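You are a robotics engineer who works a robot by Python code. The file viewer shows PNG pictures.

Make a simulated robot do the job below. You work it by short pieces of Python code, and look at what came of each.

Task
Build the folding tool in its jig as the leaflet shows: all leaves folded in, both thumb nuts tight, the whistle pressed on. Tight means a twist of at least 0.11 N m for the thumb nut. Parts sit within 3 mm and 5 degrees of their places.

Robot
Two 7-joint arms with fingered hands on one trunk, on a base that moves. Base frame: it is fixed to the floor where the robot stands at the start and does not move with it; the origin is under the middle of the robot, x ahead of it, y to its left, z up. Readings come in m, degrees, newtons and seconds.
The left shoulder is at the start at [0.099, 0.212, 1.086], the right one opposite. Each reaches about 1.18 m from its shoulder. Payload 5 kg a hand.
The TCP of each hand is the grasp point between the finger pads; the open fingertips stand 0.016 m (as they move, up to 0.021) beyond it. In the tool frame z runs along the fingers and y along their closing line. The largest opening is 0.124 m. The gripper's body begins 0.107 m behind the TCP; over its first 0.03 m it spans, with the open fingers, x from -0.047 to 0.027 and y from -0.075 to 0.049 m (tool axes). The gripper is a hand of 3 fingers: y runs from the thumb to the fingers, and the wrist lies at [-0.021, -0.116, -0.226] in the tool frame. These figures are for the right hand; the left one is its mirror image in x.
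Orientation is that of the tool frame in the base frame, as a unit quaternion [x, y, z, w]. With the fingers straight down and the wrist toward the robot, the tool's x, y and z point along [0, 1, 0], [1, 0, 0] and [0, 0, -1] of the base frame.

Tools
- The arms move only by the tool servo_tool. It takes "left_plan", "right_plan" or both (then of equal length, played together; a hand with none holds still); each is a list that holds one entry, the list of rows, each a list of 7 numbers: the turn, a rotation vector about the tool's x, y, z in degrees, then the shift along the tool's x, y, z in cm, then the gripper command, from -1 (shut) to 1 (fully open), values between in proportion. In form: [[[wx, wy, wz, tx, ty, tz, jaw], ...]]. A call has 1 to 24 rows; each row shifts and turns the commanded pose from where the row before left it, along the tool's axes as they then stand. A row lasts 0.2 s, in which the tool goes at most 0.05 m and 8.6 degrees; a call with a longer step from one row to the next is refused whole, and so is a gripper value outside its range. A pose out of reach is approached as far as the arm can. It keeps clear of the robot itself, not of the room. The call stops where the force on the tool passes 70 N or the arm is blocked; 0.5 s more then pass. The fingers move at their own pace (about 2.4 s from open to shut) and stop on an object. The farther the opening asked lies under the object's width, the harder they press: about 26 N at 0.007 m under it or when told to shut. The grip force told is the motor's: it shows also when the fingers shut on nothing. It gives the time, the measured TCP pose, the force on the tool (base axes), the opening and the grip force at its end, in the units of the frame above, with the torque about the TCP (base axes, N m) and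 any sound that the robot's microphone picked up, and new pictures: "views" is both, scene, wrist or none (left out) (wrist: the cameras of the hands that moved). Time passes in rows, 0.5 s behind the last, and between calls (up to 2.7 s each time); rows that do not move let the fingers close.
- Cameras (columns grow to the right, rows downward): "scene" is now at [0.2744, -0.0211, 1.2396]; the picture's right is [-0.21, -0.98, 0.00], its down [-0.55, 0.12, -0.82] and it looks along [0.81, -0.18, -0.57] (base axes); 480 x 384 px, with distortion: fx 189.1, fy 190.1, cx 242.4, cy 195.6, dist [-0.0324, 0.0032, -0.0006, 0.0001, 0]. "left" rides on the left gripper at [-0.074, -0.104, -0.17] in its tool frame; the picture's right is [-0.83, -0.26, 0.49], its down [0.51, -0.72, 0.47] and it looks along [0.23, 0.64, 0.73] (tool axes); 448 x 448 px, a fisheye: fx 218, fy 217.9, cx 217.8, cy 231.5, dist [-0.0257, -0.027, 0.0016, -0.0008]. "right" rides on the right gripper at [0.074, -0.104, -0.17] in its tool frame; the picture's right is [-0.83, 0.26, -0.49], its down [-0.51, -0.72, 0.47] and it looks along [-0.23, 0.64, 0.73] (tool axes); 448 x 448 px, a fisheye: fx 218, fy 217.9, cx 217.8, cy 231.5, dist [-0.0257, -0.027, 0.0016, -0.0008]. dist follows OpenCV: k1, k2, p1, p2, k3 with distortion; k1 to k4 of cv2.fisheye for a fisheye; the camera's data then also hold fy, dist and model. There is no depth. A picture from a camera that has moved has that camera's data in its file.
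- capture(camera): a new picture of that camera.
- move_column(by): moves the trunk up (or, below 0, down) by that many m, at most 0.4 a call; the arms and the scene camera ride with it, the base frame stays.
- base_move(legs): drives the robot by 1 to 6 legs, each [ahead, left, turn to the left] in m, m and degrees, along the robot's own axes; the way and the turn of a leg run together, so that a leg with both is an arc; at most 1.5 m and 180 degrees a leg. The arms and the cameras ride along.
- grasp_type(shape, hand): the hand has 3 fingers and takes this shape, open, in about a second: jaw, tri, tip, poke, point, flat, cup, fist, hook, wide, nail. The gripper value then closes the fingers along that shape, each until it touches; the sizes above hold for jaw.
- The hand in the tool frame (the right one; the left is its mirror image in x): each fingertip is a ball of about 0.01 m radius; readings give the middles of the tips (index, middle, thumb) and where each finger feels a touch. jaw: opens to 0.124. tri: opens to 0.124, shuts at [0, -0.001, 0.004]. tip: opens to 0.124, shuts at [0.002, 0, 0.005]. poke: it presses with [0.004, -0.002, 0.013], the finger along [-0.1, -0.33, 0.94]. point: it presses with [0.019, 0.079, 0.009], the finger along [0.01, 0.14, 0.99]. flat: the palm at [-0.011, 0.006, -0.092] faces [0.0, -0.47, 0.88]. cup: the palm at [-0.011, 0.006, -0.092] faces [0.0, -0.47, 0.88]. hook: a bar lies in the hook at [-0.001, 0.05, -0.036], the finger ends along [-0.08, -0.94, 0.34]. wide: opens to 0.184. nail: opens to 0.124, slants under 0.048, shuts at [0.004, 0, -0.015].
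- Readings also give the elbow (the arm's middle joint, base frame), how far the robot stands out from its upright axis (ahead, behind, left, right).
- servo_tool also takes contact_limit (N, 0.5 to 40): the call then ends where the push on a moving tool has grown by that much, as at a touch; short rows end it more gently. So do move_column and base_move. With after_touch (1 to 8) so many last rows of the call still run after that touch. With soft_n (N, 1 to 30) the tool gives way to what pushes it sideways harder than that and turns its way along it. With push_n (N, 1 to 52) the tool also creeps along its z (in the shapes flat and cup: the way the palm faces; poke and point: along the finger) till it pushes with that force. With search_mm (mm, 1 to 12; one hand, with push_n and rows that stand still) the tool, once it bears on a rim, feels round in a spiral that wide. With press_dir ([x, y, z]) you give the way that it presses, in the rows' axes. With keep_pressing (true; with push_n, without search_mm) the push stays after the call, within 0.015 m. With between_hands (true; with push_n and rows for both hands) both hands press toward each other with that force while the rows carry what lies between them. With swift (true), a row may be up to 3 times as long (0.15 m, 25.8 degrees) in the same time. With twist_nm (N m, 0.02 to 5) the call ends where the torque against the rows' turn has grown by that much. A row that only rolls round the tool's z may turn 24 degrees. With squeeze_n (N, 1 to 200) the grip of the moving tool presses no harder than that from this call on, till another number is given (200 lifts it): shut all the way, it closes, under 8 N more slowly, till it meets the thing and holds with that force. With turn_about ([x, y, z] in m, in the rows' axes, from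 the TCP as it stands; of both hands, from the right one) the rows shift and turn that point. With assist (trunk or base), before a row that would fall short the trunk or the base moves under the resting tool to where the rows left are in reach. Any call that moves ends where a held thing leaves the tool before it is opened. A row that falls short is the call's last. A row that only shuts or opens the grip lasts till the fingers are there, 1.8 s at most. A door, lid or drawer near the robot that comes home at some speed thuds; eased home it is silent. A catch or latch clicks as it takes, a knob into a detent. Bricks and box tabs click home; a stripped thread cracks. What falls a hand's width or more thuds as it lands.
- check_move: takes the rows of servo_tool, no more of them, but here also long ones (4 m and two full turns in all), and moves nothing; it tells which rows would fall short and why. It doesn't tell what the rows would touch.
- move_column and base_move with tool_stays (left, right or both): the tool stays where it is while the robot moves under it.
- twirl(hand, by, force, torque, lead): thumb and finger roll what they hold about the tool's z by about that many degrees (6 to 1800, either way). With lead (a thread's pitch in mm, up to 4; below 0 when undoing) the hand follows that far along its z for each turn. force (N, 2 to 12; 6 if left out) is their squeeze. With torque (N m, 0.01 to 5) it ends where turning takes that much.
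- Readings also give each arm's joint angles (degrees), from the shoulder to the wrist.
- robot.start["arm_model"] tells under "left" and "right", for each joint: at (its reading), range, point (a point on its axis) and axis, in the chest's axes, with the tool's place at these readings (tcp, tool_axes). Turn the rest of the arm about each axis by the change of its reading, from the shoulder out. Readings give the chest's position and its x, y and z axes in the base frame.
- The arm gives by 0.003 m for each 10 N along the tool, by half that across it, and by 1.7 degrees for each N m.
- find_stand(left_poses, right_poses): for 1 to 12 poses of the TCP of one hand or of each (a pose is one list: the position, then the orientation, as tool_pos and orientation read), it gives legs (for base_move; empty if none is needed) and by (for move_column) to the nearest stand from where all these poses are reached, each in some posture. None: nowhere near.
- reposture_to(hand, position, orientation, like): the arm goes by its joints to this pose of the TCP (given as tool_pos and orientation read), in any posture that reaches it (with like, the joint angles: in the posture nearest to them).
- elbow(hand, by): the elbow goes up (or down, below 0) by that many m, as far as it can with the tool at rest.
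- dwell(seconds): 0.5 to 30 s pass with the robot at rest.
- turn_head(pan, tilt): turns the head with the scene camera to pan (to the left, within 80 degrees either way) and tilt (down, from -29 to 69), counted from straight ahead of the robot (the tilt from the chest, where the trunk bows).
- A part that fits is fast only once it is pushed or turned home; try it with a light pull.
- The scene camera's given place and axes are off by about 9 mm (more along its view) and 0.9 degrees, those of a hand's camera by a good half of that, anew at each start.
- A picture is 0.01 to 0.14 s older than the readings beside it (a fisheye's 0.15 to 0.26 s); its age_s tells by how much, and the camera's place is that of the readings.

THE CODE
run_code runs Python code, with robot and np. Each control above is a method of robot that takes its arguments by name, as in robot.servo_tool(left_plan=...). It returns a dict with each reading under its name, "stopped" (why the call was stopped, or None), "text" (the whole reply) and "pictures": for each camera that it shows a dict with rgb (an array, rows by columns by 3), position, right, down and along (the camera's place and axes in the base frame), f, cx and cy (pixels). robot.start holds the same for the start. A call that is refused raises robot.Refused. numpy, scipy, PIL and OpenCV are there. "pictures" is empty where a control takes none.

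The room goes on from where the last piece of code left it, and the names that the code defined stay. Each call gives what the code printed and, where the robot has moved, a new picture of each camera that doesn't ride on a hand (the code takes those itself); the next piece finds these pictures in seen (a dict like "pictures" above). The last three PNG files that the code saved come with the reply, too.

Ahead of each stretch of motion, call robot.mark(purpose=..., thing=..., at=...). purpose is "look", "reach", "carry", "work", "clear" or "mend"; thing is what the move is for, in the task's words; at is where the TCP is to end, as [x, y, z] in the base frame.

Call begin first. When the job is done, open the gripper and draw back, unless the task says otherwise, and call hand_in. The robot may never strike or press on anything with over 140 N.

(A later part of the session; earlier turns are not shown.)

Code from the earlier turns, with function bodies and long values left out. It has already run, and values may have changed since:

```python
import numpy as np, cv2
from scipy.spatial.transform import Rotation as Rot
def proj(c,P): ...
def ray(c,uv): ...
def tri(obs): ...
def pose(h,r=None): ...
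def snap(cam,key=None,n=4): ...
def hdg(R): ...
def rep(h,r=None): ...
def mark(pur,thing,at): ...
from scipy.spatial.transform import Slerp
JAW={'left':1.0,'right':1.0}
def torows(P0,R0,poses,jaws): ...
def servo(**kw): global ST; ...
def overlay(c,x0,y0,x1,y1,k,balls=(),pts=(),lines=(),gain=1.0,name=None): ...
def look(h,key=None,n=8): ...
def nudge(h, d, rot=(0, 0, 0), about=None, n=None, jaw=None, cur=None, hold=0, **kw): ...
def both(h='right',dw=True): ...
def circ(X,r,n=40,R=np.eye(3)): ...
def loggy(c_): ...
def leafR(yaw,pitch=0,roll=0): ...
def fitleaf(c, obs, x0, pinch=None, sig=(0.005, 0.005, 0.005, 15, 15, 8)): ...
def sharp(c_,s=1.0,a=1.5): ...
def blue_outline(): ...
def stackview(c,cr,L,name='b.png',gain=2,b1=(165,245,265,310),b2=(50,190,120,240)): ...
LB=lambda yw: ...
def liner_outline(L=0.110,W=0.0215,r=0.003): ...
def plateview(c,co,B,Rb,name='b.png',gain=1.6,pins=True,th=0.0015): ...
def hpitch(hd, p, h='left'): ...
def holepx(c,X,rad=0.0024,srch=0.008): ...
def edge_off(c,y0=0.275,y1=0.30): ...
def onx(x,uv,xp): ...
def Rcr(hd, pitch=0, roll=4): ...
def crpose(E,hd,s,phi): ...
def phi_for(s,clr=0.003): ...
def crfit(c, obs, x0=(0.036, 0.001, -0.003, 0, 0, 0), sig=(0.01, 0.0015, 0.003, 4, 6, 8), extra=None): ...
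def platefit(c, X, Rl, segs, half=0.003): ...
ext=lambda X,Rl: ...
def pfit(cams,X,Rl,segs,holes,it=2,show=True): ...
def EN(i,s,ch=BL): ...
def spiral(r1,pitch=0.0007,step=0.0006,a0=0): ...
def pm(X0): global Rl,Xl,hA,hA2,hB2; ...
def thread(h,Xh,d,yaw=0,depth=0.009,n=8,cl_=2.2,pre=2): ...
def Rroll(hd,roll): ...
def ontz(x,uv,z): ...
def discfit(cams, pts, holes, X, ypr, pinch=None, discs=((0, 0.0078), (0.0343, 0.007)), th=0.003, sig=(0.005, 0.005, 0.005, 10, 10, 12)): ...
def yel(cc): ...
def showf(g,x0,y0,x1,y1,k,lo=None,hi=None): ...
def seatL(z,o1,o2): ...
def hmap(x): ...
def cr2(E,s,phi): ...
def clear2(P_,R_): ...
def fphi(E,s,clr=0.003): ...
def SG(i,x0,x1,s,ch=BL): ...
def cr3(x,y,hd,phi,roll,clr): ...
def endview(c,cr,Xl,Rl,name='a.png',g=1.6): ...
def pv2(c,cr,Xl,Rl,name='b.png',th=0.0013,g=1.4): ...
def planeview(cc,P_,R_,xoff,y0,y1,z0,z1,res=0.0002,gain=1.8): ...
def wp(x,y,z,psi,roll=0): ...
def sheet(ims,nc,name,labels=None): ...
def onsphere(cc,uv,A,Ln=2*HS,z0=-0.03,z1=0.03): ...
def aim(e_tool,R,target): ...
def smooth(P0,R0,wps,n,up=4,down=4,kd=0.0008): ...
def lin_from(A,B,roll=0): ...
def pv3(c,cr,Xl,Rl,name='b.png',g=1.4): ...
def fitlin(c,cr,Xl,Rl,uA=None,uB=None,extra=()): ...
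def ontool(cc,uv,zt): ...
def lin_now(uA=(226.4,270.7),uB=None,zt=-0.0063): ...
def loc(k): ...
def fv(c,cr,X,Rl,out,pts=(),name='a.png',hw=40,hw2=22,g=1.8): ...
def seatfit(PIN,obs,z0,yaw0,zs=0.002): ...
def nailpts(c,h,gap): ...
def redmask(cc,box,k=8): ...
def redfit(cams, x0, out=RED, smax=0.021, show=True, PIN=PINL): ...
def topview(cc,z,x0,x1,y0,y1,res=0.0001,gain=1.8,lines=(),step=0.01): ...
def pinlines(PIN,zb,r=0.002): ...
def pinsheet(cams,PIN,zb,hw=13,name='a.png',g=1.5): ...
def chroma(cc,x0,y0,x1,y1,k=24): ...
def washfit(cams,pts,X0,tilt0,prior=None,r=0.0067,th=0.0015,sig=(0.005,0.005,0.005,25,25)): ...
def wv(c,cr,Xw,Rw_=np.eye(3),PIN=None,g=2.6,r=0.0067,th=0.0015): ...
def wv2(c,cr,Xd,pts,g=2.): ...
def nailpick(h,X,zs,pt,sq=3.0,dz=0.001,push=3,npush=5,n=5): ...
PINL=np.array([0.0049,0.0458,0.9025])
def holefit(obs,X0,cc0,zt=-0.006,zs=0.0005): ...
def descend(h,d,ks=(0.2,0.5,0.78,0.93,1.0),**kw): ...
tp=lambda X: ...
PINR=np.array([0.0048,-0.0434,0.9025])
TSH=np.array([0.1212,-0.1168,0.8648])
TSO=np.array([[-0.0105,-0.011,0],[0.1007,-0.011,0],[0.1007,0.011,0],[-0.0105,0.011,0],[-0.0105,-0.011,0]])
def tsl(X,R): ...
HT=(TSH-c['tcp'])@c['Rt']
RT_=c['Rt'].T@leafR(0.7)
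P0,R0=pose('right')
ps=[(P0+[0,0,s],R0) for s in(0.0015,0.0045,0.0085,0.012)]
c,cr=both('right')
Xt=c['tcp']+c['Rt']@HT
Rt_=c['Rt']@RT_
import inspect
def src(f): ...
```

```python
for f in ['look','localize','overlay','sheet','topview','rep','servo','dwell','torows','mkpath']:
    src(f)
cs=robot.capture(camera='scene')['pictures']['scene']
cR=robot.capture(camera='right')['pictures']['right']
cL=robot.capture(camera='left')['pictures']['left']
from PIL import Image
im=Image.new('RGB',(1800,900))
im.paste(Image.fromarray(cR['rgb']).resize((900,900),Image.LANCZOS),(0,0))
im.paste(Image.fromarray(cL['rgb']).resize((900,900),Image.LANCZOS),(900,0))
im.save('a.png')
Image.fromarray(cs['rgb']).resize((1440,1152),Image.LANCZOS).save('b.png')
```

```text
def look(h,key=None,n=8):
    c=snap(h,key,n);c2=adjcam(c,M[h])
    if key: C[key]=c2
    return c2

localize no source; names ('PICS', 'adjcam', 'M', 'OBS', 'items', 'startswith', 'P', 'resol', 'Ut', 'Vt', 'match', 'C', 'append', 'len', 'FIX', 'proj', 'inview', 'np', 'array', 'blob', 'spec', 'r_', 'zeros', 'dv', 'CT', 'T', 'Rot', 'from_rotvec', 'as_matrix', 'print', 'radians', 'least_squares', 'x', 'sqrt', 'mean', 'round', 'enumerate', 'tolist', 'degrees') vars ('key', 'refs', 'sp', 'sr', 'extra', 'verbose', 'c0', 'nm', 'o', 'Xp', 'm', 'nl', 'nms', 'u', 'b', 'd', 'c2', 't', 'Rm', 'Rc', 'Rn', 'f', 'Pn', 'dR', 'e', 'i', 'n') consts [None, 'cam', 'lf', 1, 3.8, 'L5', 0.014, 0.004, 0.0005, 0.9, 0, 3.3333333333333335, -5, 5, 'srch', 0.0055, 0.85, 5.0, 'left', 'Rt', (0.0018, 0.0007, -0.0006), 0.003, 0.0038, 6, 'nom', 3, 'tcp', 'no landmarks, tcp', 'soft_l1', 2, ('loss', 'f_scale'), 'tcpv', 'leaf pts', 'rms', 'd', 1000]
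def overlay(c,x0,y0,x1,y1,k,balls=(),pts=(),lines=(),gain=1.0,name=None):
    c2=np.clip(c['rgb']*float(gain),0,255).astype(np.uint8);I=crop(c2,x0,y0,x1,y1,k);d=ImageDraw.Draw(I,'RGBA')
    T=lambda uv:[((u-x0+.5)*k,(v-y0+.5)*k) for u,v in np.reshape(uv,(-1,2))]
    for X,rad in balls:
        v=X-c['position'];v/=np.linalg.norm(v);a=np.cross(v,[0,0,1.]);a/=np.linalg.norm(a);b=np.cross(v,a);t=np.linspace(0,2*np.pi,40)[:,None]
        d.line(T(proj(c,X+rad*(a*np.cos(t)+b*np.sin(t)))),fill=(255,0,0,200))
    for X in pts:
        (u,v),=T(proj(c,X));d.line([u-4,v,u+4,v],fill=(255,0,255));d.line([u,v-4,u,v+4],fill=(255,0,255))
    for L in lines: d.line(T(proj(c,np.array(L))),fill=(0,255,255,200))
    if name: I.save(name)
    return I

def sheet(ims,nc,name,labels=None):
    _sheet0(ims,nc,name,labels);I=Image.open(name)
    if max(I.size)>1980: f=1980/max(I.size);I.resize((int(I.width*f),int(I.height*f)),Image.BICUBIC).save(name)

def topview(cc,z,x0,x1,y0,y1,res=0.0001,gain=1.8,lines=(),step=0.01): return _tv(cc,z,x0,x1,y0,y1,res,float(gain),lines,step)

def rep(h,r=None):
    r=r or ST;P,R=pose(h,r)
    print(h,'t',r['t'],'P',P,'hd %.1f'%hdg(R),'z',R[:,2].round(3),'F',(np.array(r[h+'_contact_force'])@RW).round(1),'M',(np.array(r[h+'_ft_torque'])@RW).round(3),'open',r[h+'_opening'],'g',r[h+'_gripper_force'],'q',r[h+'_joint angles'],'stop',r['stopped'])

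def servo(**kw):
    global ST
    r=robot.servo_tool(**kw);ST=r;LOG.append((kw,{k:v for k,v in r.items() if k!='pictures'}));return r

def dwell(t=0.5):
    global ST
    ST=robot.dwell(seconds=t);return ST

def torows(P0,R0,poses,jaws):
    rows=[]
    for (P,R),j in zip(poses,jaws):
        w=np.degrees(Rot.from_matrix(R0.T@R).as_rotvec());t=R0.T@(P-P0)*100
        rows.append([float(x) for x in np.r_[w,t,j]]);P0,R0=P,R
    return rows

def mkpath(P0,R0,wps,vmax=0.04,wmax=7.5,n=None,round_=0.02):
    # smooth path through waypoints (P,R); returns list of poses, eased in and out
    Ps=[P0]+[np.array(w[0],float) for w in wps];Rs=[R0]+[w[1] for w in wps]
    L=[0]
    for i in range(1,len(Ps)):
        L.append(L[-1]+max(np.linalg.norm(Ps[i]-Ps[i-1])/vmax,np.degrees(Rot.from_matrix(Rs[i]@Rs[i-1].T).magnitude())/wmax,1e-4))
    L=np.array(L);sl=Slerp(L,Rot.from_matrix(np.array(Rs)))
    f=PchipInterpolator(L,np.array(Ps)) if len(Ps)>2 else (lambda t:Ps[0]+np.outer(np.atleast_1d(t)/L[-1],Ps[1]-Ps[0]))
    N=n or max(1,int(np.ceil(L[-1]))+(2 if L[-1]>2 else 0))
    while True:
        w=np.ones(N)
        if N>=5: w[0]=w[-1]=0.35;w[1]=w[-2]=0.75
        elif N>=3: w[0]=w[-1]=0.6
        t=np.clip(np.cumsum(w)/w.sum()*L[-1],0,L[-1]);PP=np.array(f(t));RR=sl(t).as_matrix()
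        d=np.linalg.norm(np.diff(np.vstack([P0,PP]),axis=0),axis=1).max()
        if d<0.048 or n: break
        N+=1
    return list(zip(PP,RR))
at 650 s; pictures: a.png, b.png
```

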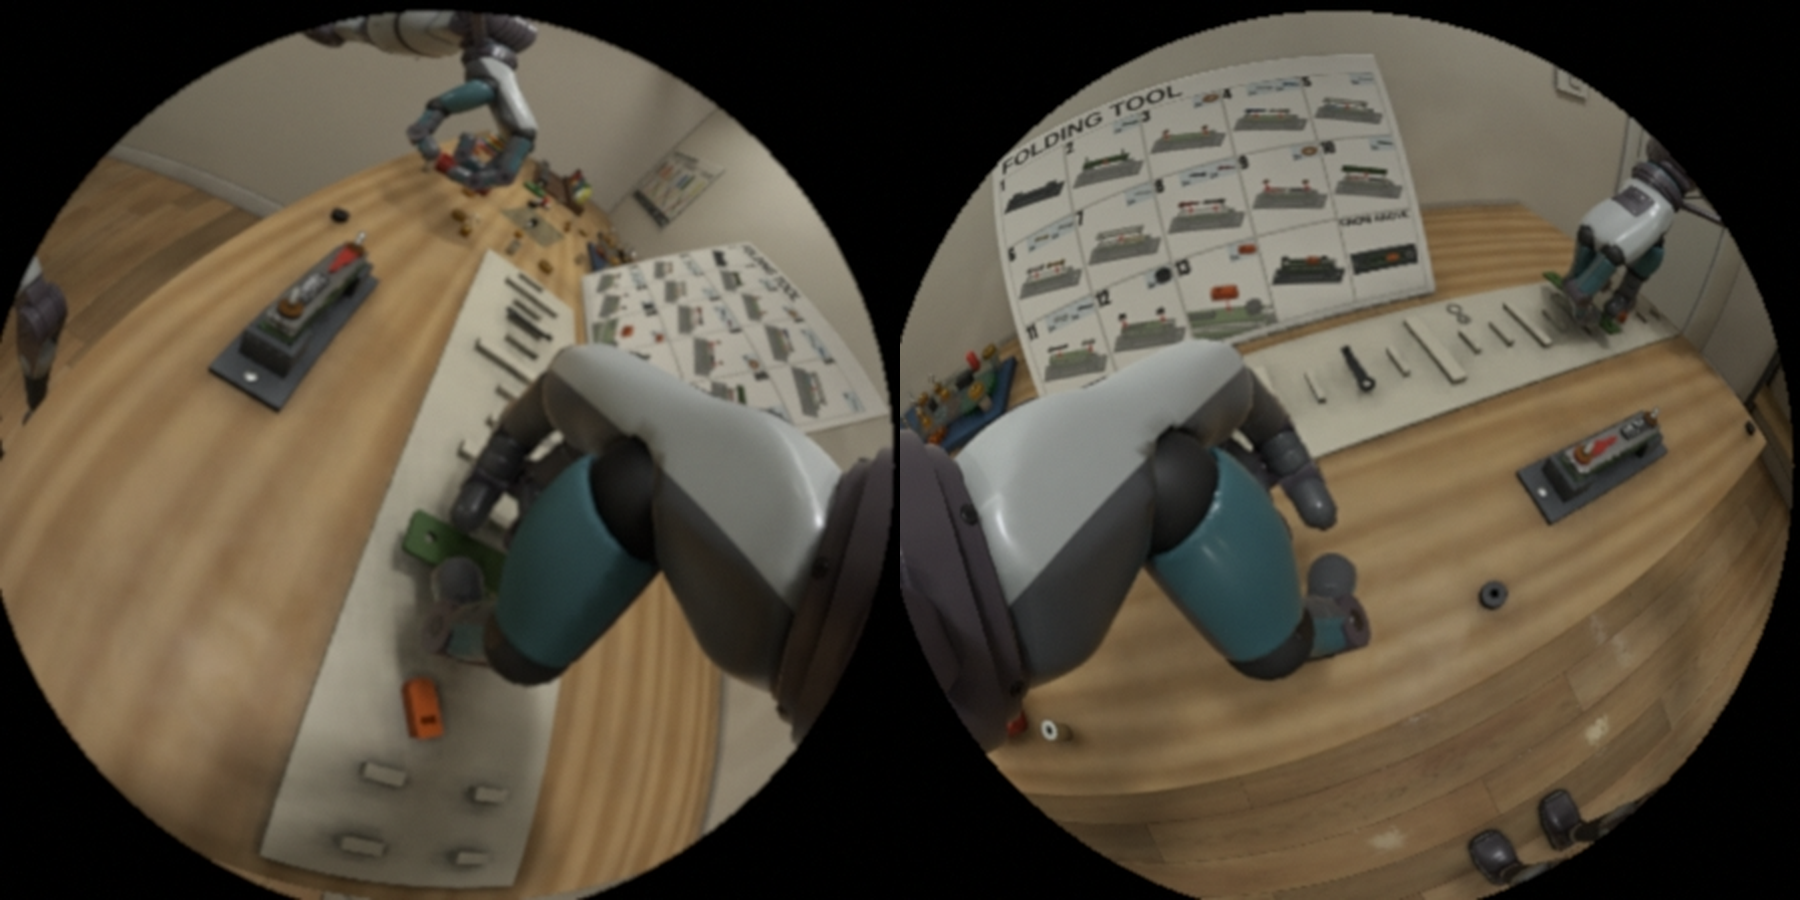

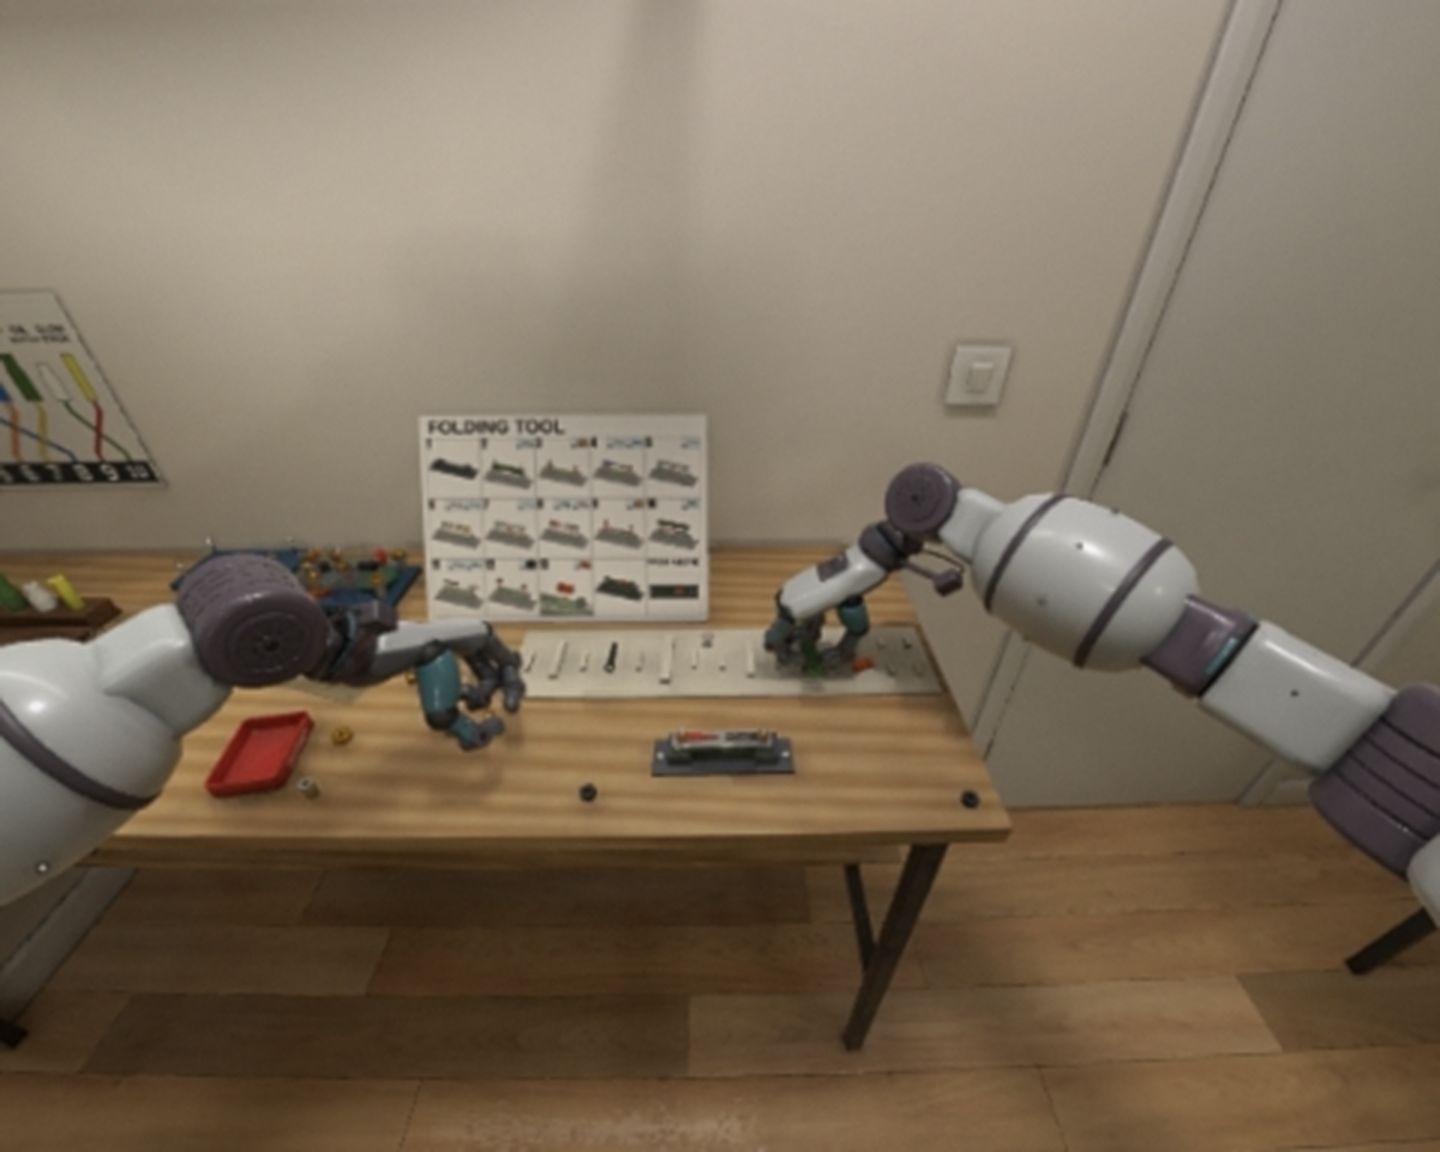

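```python
def Rsc(yaw=0.,slope=0.):
    # scale frame: x from left hole to right hole
    return Rot.from_euler('z',-90+yaw,degrees=True).as_matrix()@Rot.from_euler('y',-slope,degrees=True).as_matrix()
Rs=Rsc(0,1.5);print(Rs.round(3))
R1=Rs@RT_.T;Xh=np.r_[PINL[:2],0.9025+0.002+0.011];P1=Xh-R1@HT
print(P1,hdg(R1),R1[:,2])
P0,R0=pose('right')
sl=Slerp([0,1],Rot.from_matrix([R0,R1]))
wps=[(P0+[-0.008,0.005,0.035],sl(0.1).as_matrix()),(np.array([0.07,-0.04,0.938]),sl(0.55).as_matrix()),(P1+[0.004,-0.004,0.014],sl(0.97).as_matrix()),(P1,R1)]
ps=smooth(P0,R0,wps,22,up=4,down=5)
rows=torows(P0,R0,ps,[JAW['right']]*len(ps))
print(np.round(np.array(rows),1))
print(robot.check_move(right_plan=[rows])['text'])
```

```text
[[ 0.     1.    -0.   ]
 [-1.     0.     0.026]
 [ 0.026  0.     1.   ]]
[0.0064 0.0284 0.9076] -1.7720894959665945 [ 0.0185 -0.0314 -0.9993]
[[ 0.  -0.   0.8  0.1  0.  -0.3 -1. ]
 [ 0.  -0.   1.2  0.1  0.1 -0.6 -1. ]
 [ 0.  -0.1  2.   0.2  0.1 -0.9 -1. ]
 [ 0.  -0.1  3.   0.3  0.2 -1.2 -1. ]
 [ 0.1 -0.2  5.8  0.7  0.4 -1.1 -1. ]
 [ 0.1 -0.2  5.8  0.9  0.6 -0.8 -1. ]
 [ 0.1 -0.2  5.5  1.   0.6 -0.6 -1. ]
 [ 0.1 -0.2  5.3  1.1  0.6 -0.5 -1. ]
 [ 0.1 -0.2  5.2  1.2  0.5 -0.4 -1. ]
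 [ 0.1 -0.2  5.3  1.3  0.4 -0.3 -1. ]
 [ 0.1 -0.2  5.3  1.3  0.2 -0.2 -1. ]
 [ 0.1 -0.2  5.8  1.4  0.1 -0.1 -1. ]
 [ 0.1 -0.2  5.8  1.3 -0.1  0.  -1. ]
 [ 0.1 -0.2  5.6  1.3 -0.2  0.1 -1. ]
 [ 0.1 -0.2  5.8  1.3 -0.4  0.1 -1. ]
 [ 0.1 -0.2  5.6  1.2 -0.5  0.2 -1. ]
 [ 0.1 -0.2  5.6  1.1 -0.6  0.3 -1. ]
 [ 0.1 -0.2  4.7  0.9 -0.6  0.3 -1. ]
 [ 0.1 -0.1  3.9  0.7 -0.5  0.4 -1. ]
 [ 0.  -0.1  1.6  0.3 -0.2  0.7 -1. ]
 [ 0.  -0.   0.9  0.1 -0.1  0.6 -1. ]
 [ 0.  -0.   0.3  0.  -0.   0.2 -1. ]]
every row is in reach
right fingertips at the last pose, as now bent (base frame): [[0.664, 0.044, 0.922], [0.637, 0.039, 0.974], [0.629, 0.057, 0.923]]
at 650 s; pictures: scene
```

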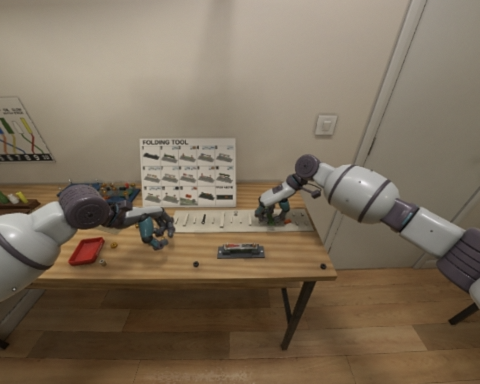

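```python
mark('carry','green top scale',P1)
r=servo(right_plan=[rows]);rep('right');print(((pose('right')[0]-P1)*1000).round(1))
c,cr=both('right')
X=c['tcp']+c['Rt']@HT;Rs=c['Rt']@RT_;print(X,Rs.round(3))
L=tsl(X,Rs)+[[PINL,PINL-[0,0,0.012]],[PINR,PINR-[0,0,0.012]]]
u=proj(c,X).astype(int);v=proj(cr,X).astype(int);print(u,v)
sheet([overlay(c,u[0]-35,u[1]-30,u[0]+45,u[1]+40,12,gain=2.2,lines=ll) for ll in(L,[])]+[overlay(cr,v[0]-25,v[1]-40,v[0]+55,v[1]+30,12,gain=2,lines=ll) for ll in(L,[])],2,'a.png')
```

```text
right t 654.5 P [0.0051 0.0294 0.909 ] hd -1.4 z [ 0.023 -0.04  -0.999] F [ 0.6 -0.3  0.3] M [-0.009 -0.004 -0.01 ] open 0.0143 g 4.0 q [90.5, 28.4, -73.9, 120.2, 31.0, -100.8, 78.1] stop None
[-1.3  1.   1.4]
touch [[-0.0005, 0.009, -0.0061], None, [-0.002, -0.0137, -0.0053]] tips [[0.0046, 0.0162, -0.0136], [0.0028, -0.0206, -0.0159]] open 0.0143 meanF [ 0.  -0.1 -0. ]
R239 leaf pts 78 rms 0.11 {'jsL': [-0.0, -0.6], 'nutL': [-0.0, 0.2]} d [ 0.58 -0.94  0.07] [ 0.08  0.01 -0.05] tcp [0.0058 0.029  0.9087]
L239 leaf pts 92 rms 0.09 {'jsL': [-0.1, 0.0], 'nutL': [0.0, -0.3]} d [ 0.99 -0.22 -0.03] [0.03 0.04 0.06] tcp [-0.0008  0.2332  0.914 ]
[0.0042 0.0465 0.9164] [[ 0.005  1.    -0.002]
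 [-0.999  0.005  0.035]
 [ 0.035  0.001  0.999]]
[213 268] [347 213]
at 655 s; pictures: scene, a.png
```

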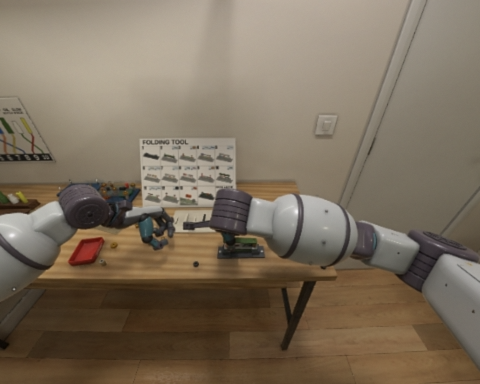

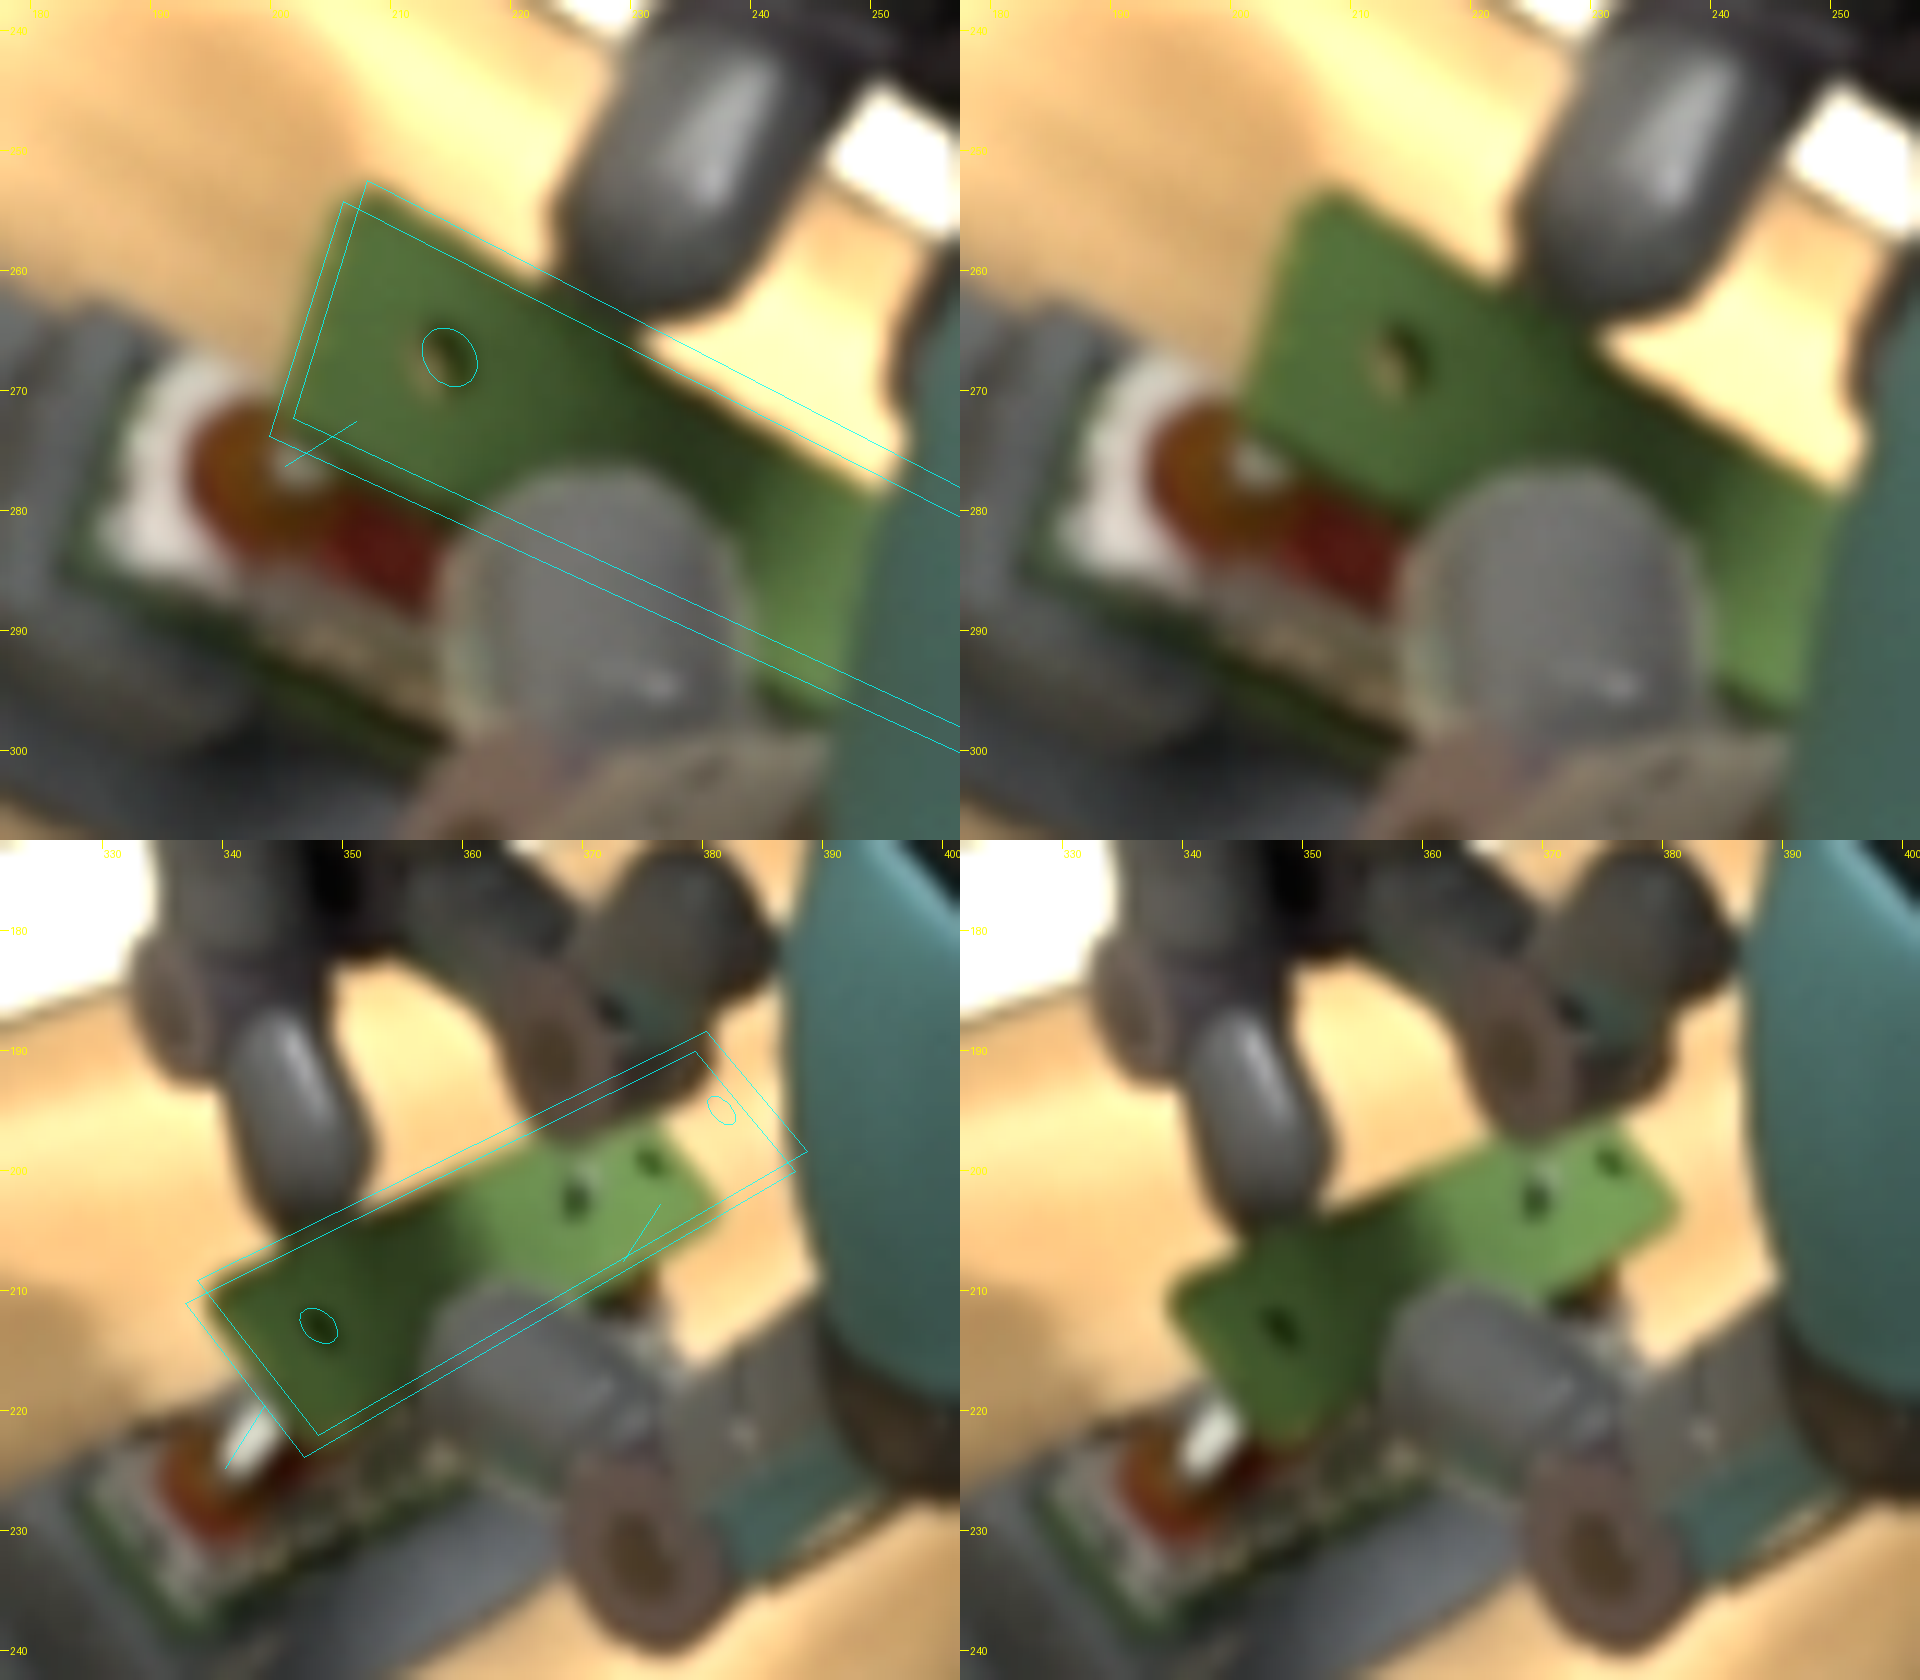

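```python
Xt=X+Rs[:,2]*0.002
Xn=tri([(c,(214.7,267.3)),(cr,(348.0,213.2))]);print(Xn,Xt)
v=ray(cr,(375.7,199.3));o=cr['position']
def far(Xn,v,o,D=0.0902):
    b=v@(o-Xn);q=(o-Xn)@(o-Xn)-D*D;t=-b+np.sqrt(b*b-q);return o+t*v
Xn_=Xn[0] if isinstance(Xn,tuple) else Xn
for xx in(Xn_,Xt):
    Xf=far(xx,v,o);print(Xf,Xf-xx)
cs=look('scene') if False else snap('scene',None,8)
u=proj(cs,X).astype(int)
overlay(cs,u[0]-25,u[1]-15,u[0]+45,u[1]+25,22,gain=1.8,lines=[],name='a.png')
```

```text
(array([0.004 , 0.0468, 0.9184]), [array([-0.,  0.]), array([-0., -0.])]) [0.0042 0.0465 0.9184]
[ 0.0092 -0.0425  0.9067] [ 0.0052 -0.0893 -0.0116]
[ 0.0093 -0.0427  0.9066] [ 0.0051 -0.0893 -0.0119]
at 655 s; pictures: a.png
```

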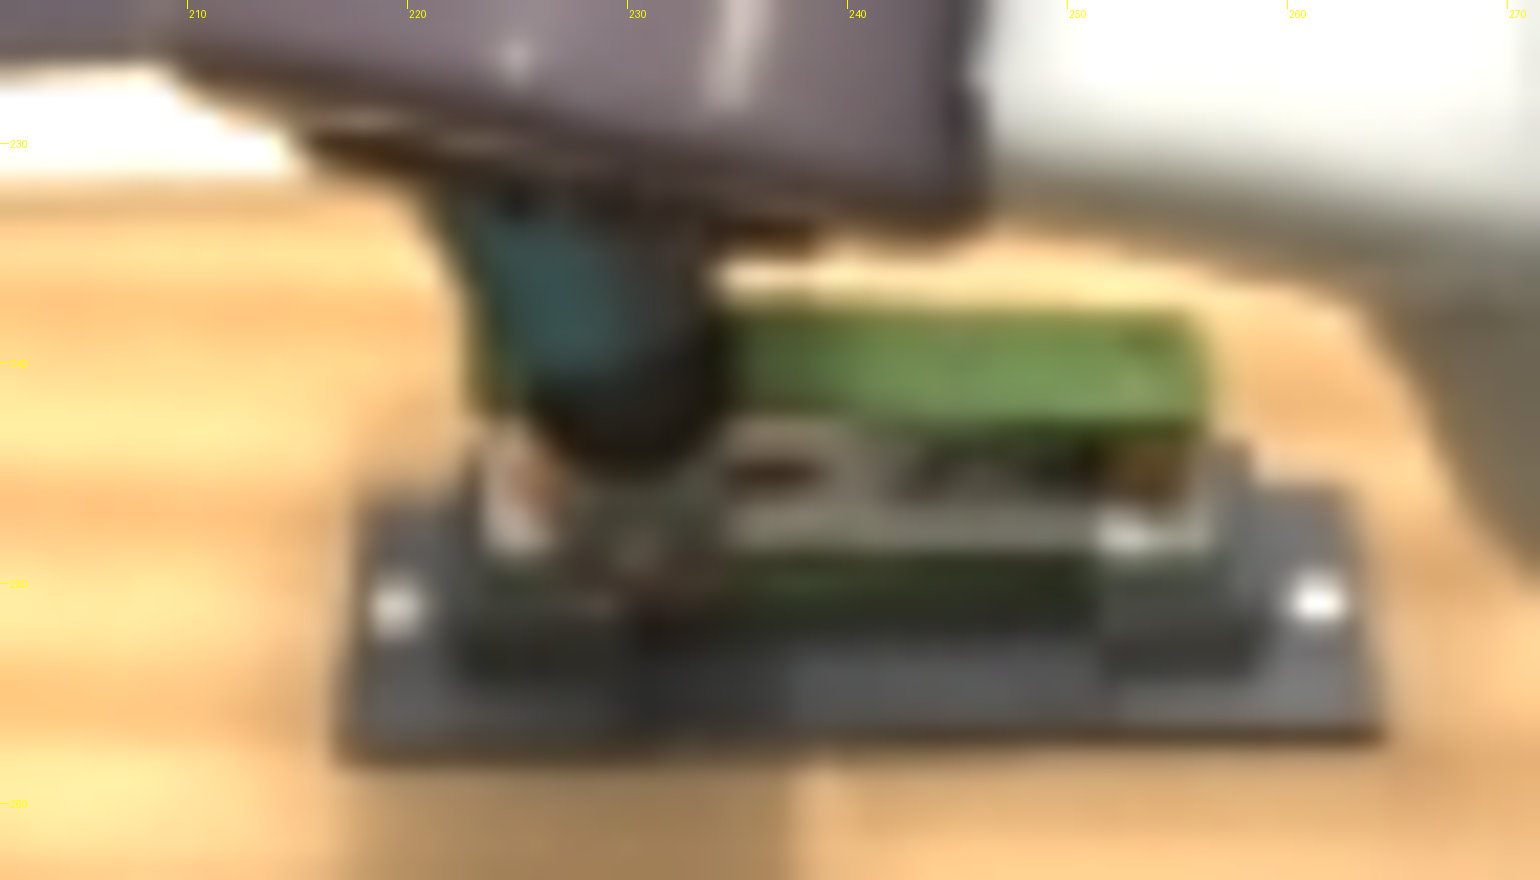

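```python
print(TSO)
def Rfrom(Xn,Xf,roll=0.):
    x=(Xf-Xn)/np.linalg.norm(Xf-Xn);y=np.cross([0,0,1.],x);y/=np.linalg.norm(y);z=np.cross(x,y)
    return np.array([x,y,z]).T@Rot.from_euler('x',roll,degrees=True).as_matrix()
def tsv(c,cr,X,Rs,g=2.):
    L=tsl(X,Rs)+[[PINL,PINL-[0,0,0.012]],[PINR,PINR-[0,0,0.012]],circ(PINL,0.002),circ(PINR,0.002)]+[circ(X+Rs@[k,0,-0.002],0.0024,R=Rs) for k in(0,0.0902)]
    u=proj(c,X).astype(int);v=proj(cr,X).astype(int)
    sheet([overlay(c,u[0]-25,u[1]-20,u[0]+42,u[1]+32,14,gain=g,lines=ll) for ll in(L,[])]+[overlay(cr,v[0]-15,v[1]-25,v[0]+40,v[1]+22,17,gain=g,lines=ll) for ll in(L,[])],2,'a.png')
Xf=far(Xn_,v,o) if False else far(Xn_,ray(cr,(375.7,199.3)),cr['position'])
Rs=Rfrom(Xn_,Xf);X=Xn_-Rs[:,2]*0.002
tsv(c,cr,X,Rs)
print('tool',((X-c['tcp'])@c['Rt']).round(4),(c['Rt'].T@Rs).round(3))
```

```text
[[-0.0105 -0.011   0.    ]
 [ 0.1007 -0.011   0.    ]
 [ 0.1007  0.011   0.    ]
 [-0.0105  0.011   0.    ]
 [-0.0105 -0.011   0.    ]]
tool [ 0.0177 -0.0021 -0.0085] [[-0.982  0.085 -0.168]
 [ 0.08   0.996  0.032]
 [ 0.17   0.018 -0.985]]
at 655 s; pictures: a.png
```

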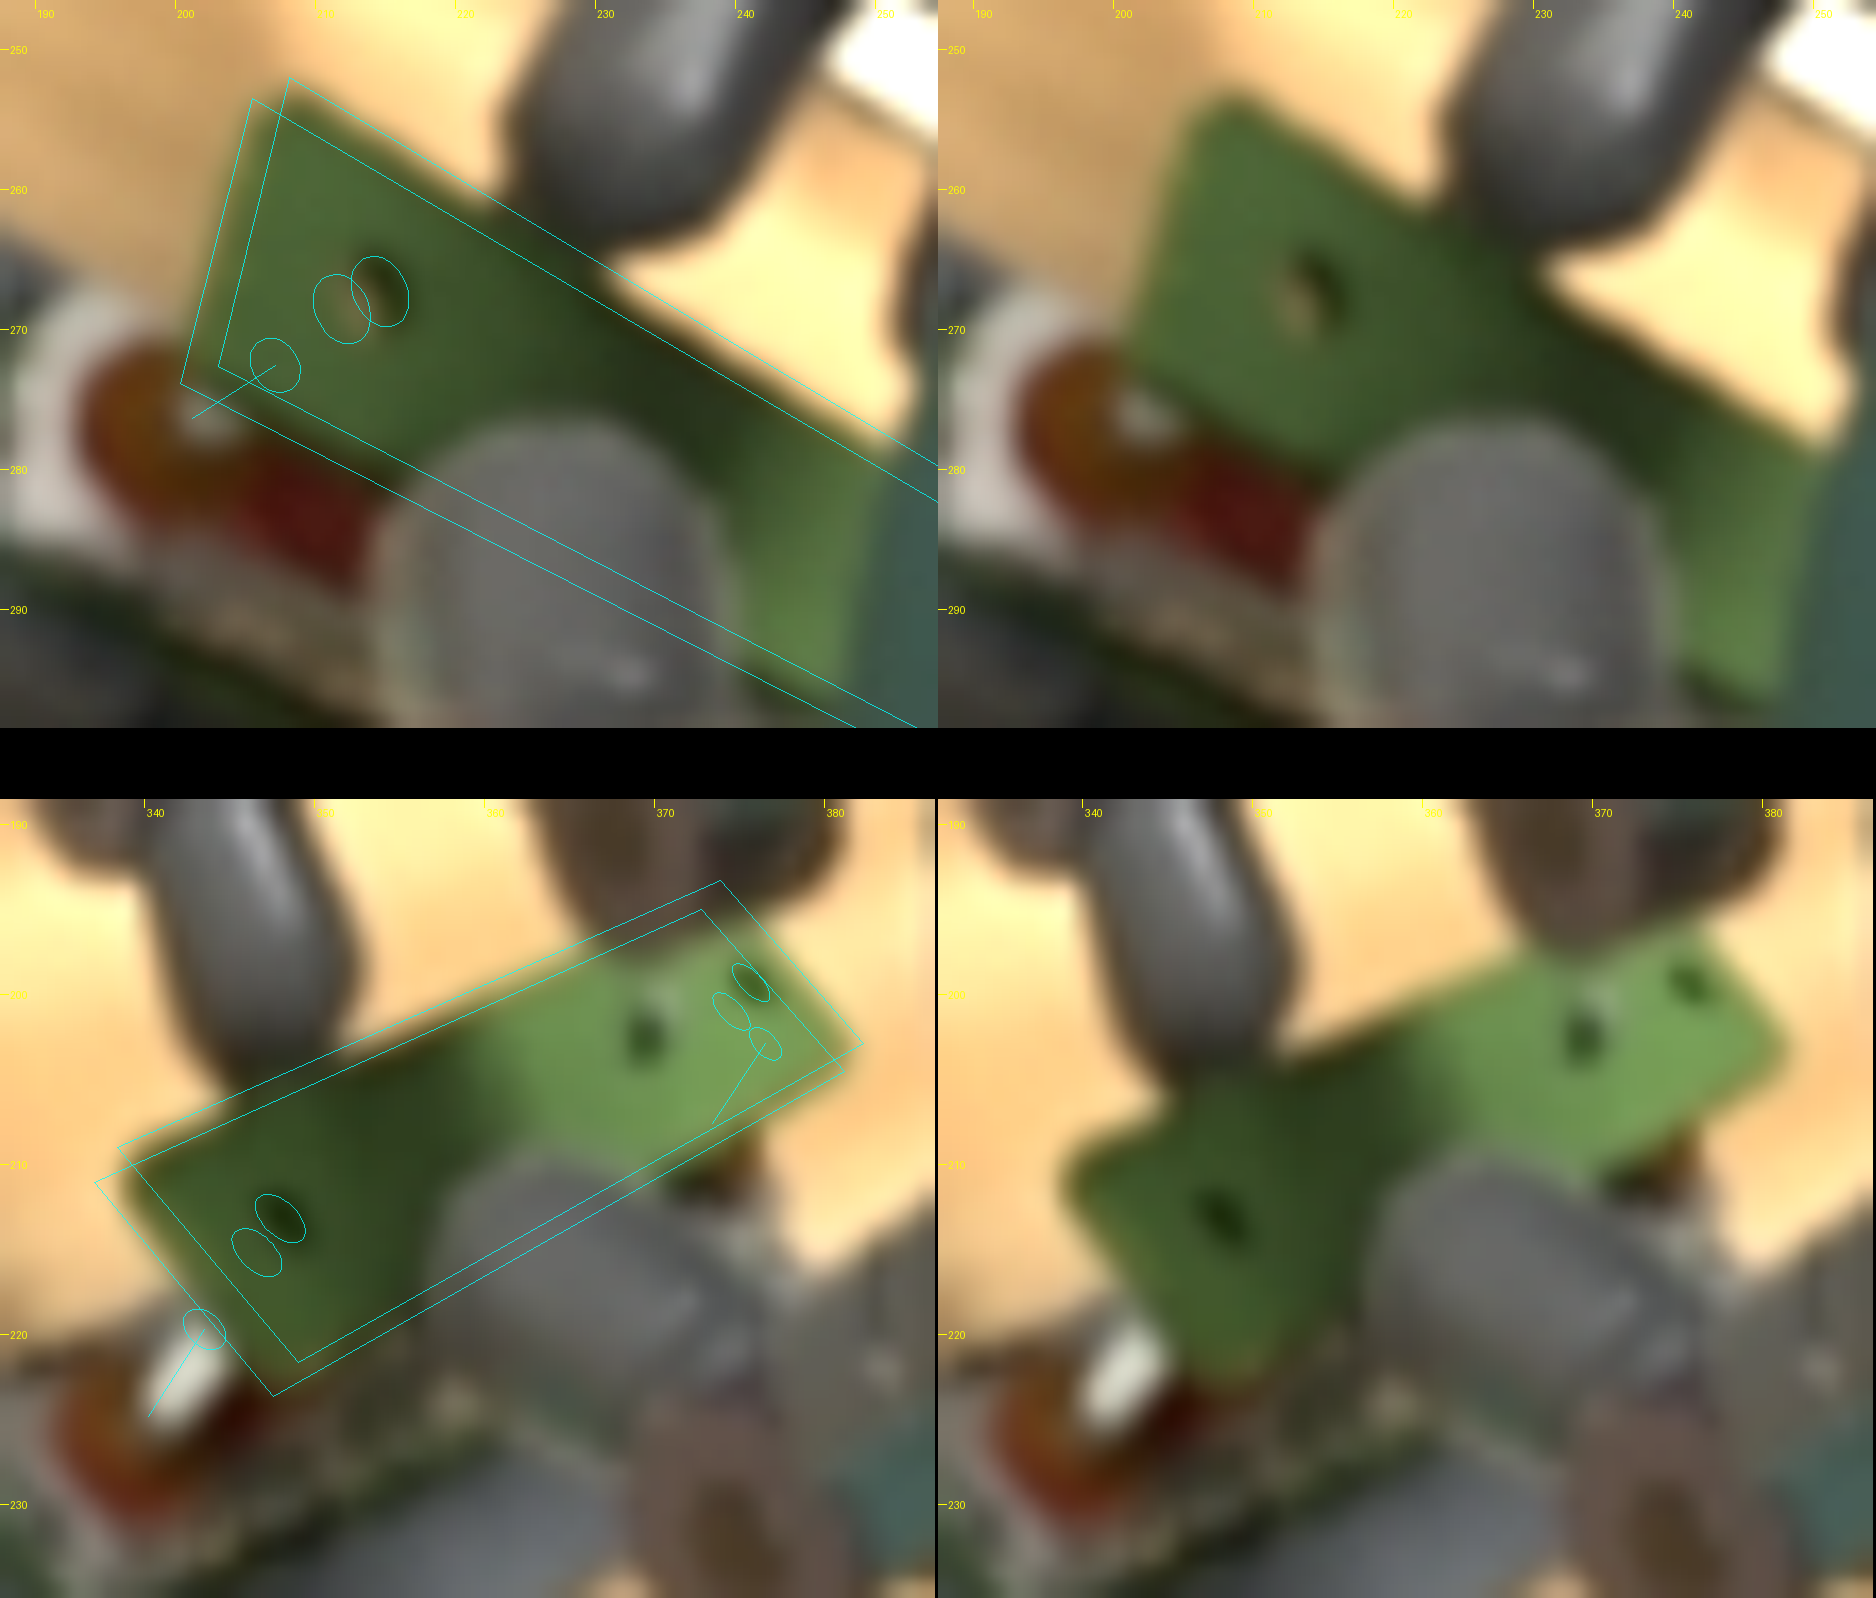

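```python
P0,R0=pose('right');hole=P0+(X-c['tcp'])
mark('carry','green top scale',P0+[0,-0.0008,-0.0075])
r=nudge('right',[0.0003,-0.0008,-0.0075],rot=(0,0,-2.6),about=hole,n=5,contact_limit=2.5)
c,cr=both('right')
Xp=X+[0.0003,-0.0008,-0.0093];Rs=Rfrom(Xp,np.r_[PINR[:2]+[0.0005,0],0.9045])
tsv(c,cr,Xp,Rs)
```

```text
right t 656.2 P [0.0053 0.0284 0.8993] hd -4.1 z [ 0.019 -0.031 -0.999] F [ 0.2  0.2 -0.5] M [-0.032 -0.002  0.01 ] open 0.0143 g 3.9 q [89.5, 28.1, -74.0, 119.7, 29.8, -101.7, 80.2] stop None
touch [[-0.0005, 0.0094, -0.0066], None, [-0.0021, -0.0118, -0.006]] tips [[0.0046, 0.0162, -0.0136], [0.0028, -0.0206, -0.0159]] open 0.0143 meanF [ 0.2  0.2 -0.2]
R240 leaf pts 73 rms 0.11 {'jsL': [-0.0, -0.7], 'nutL': [-0.0, 0.3]} d [0.74 0.13 0.06] [0.08 0.1  0.12] tcp [0.0058 0.0284 0.8997]
L240 leaf pts 92 rms 0.09 {'jsL': [-0.1, -0.0], 'nutL': [0.0, -0.2]} d [ 1.02 -0.11 -0.06] [0.03 0.05 0.07] tcp [-0.0008  0.2332  0.914 ]
at 657 s; pictures: scene, a.png
```

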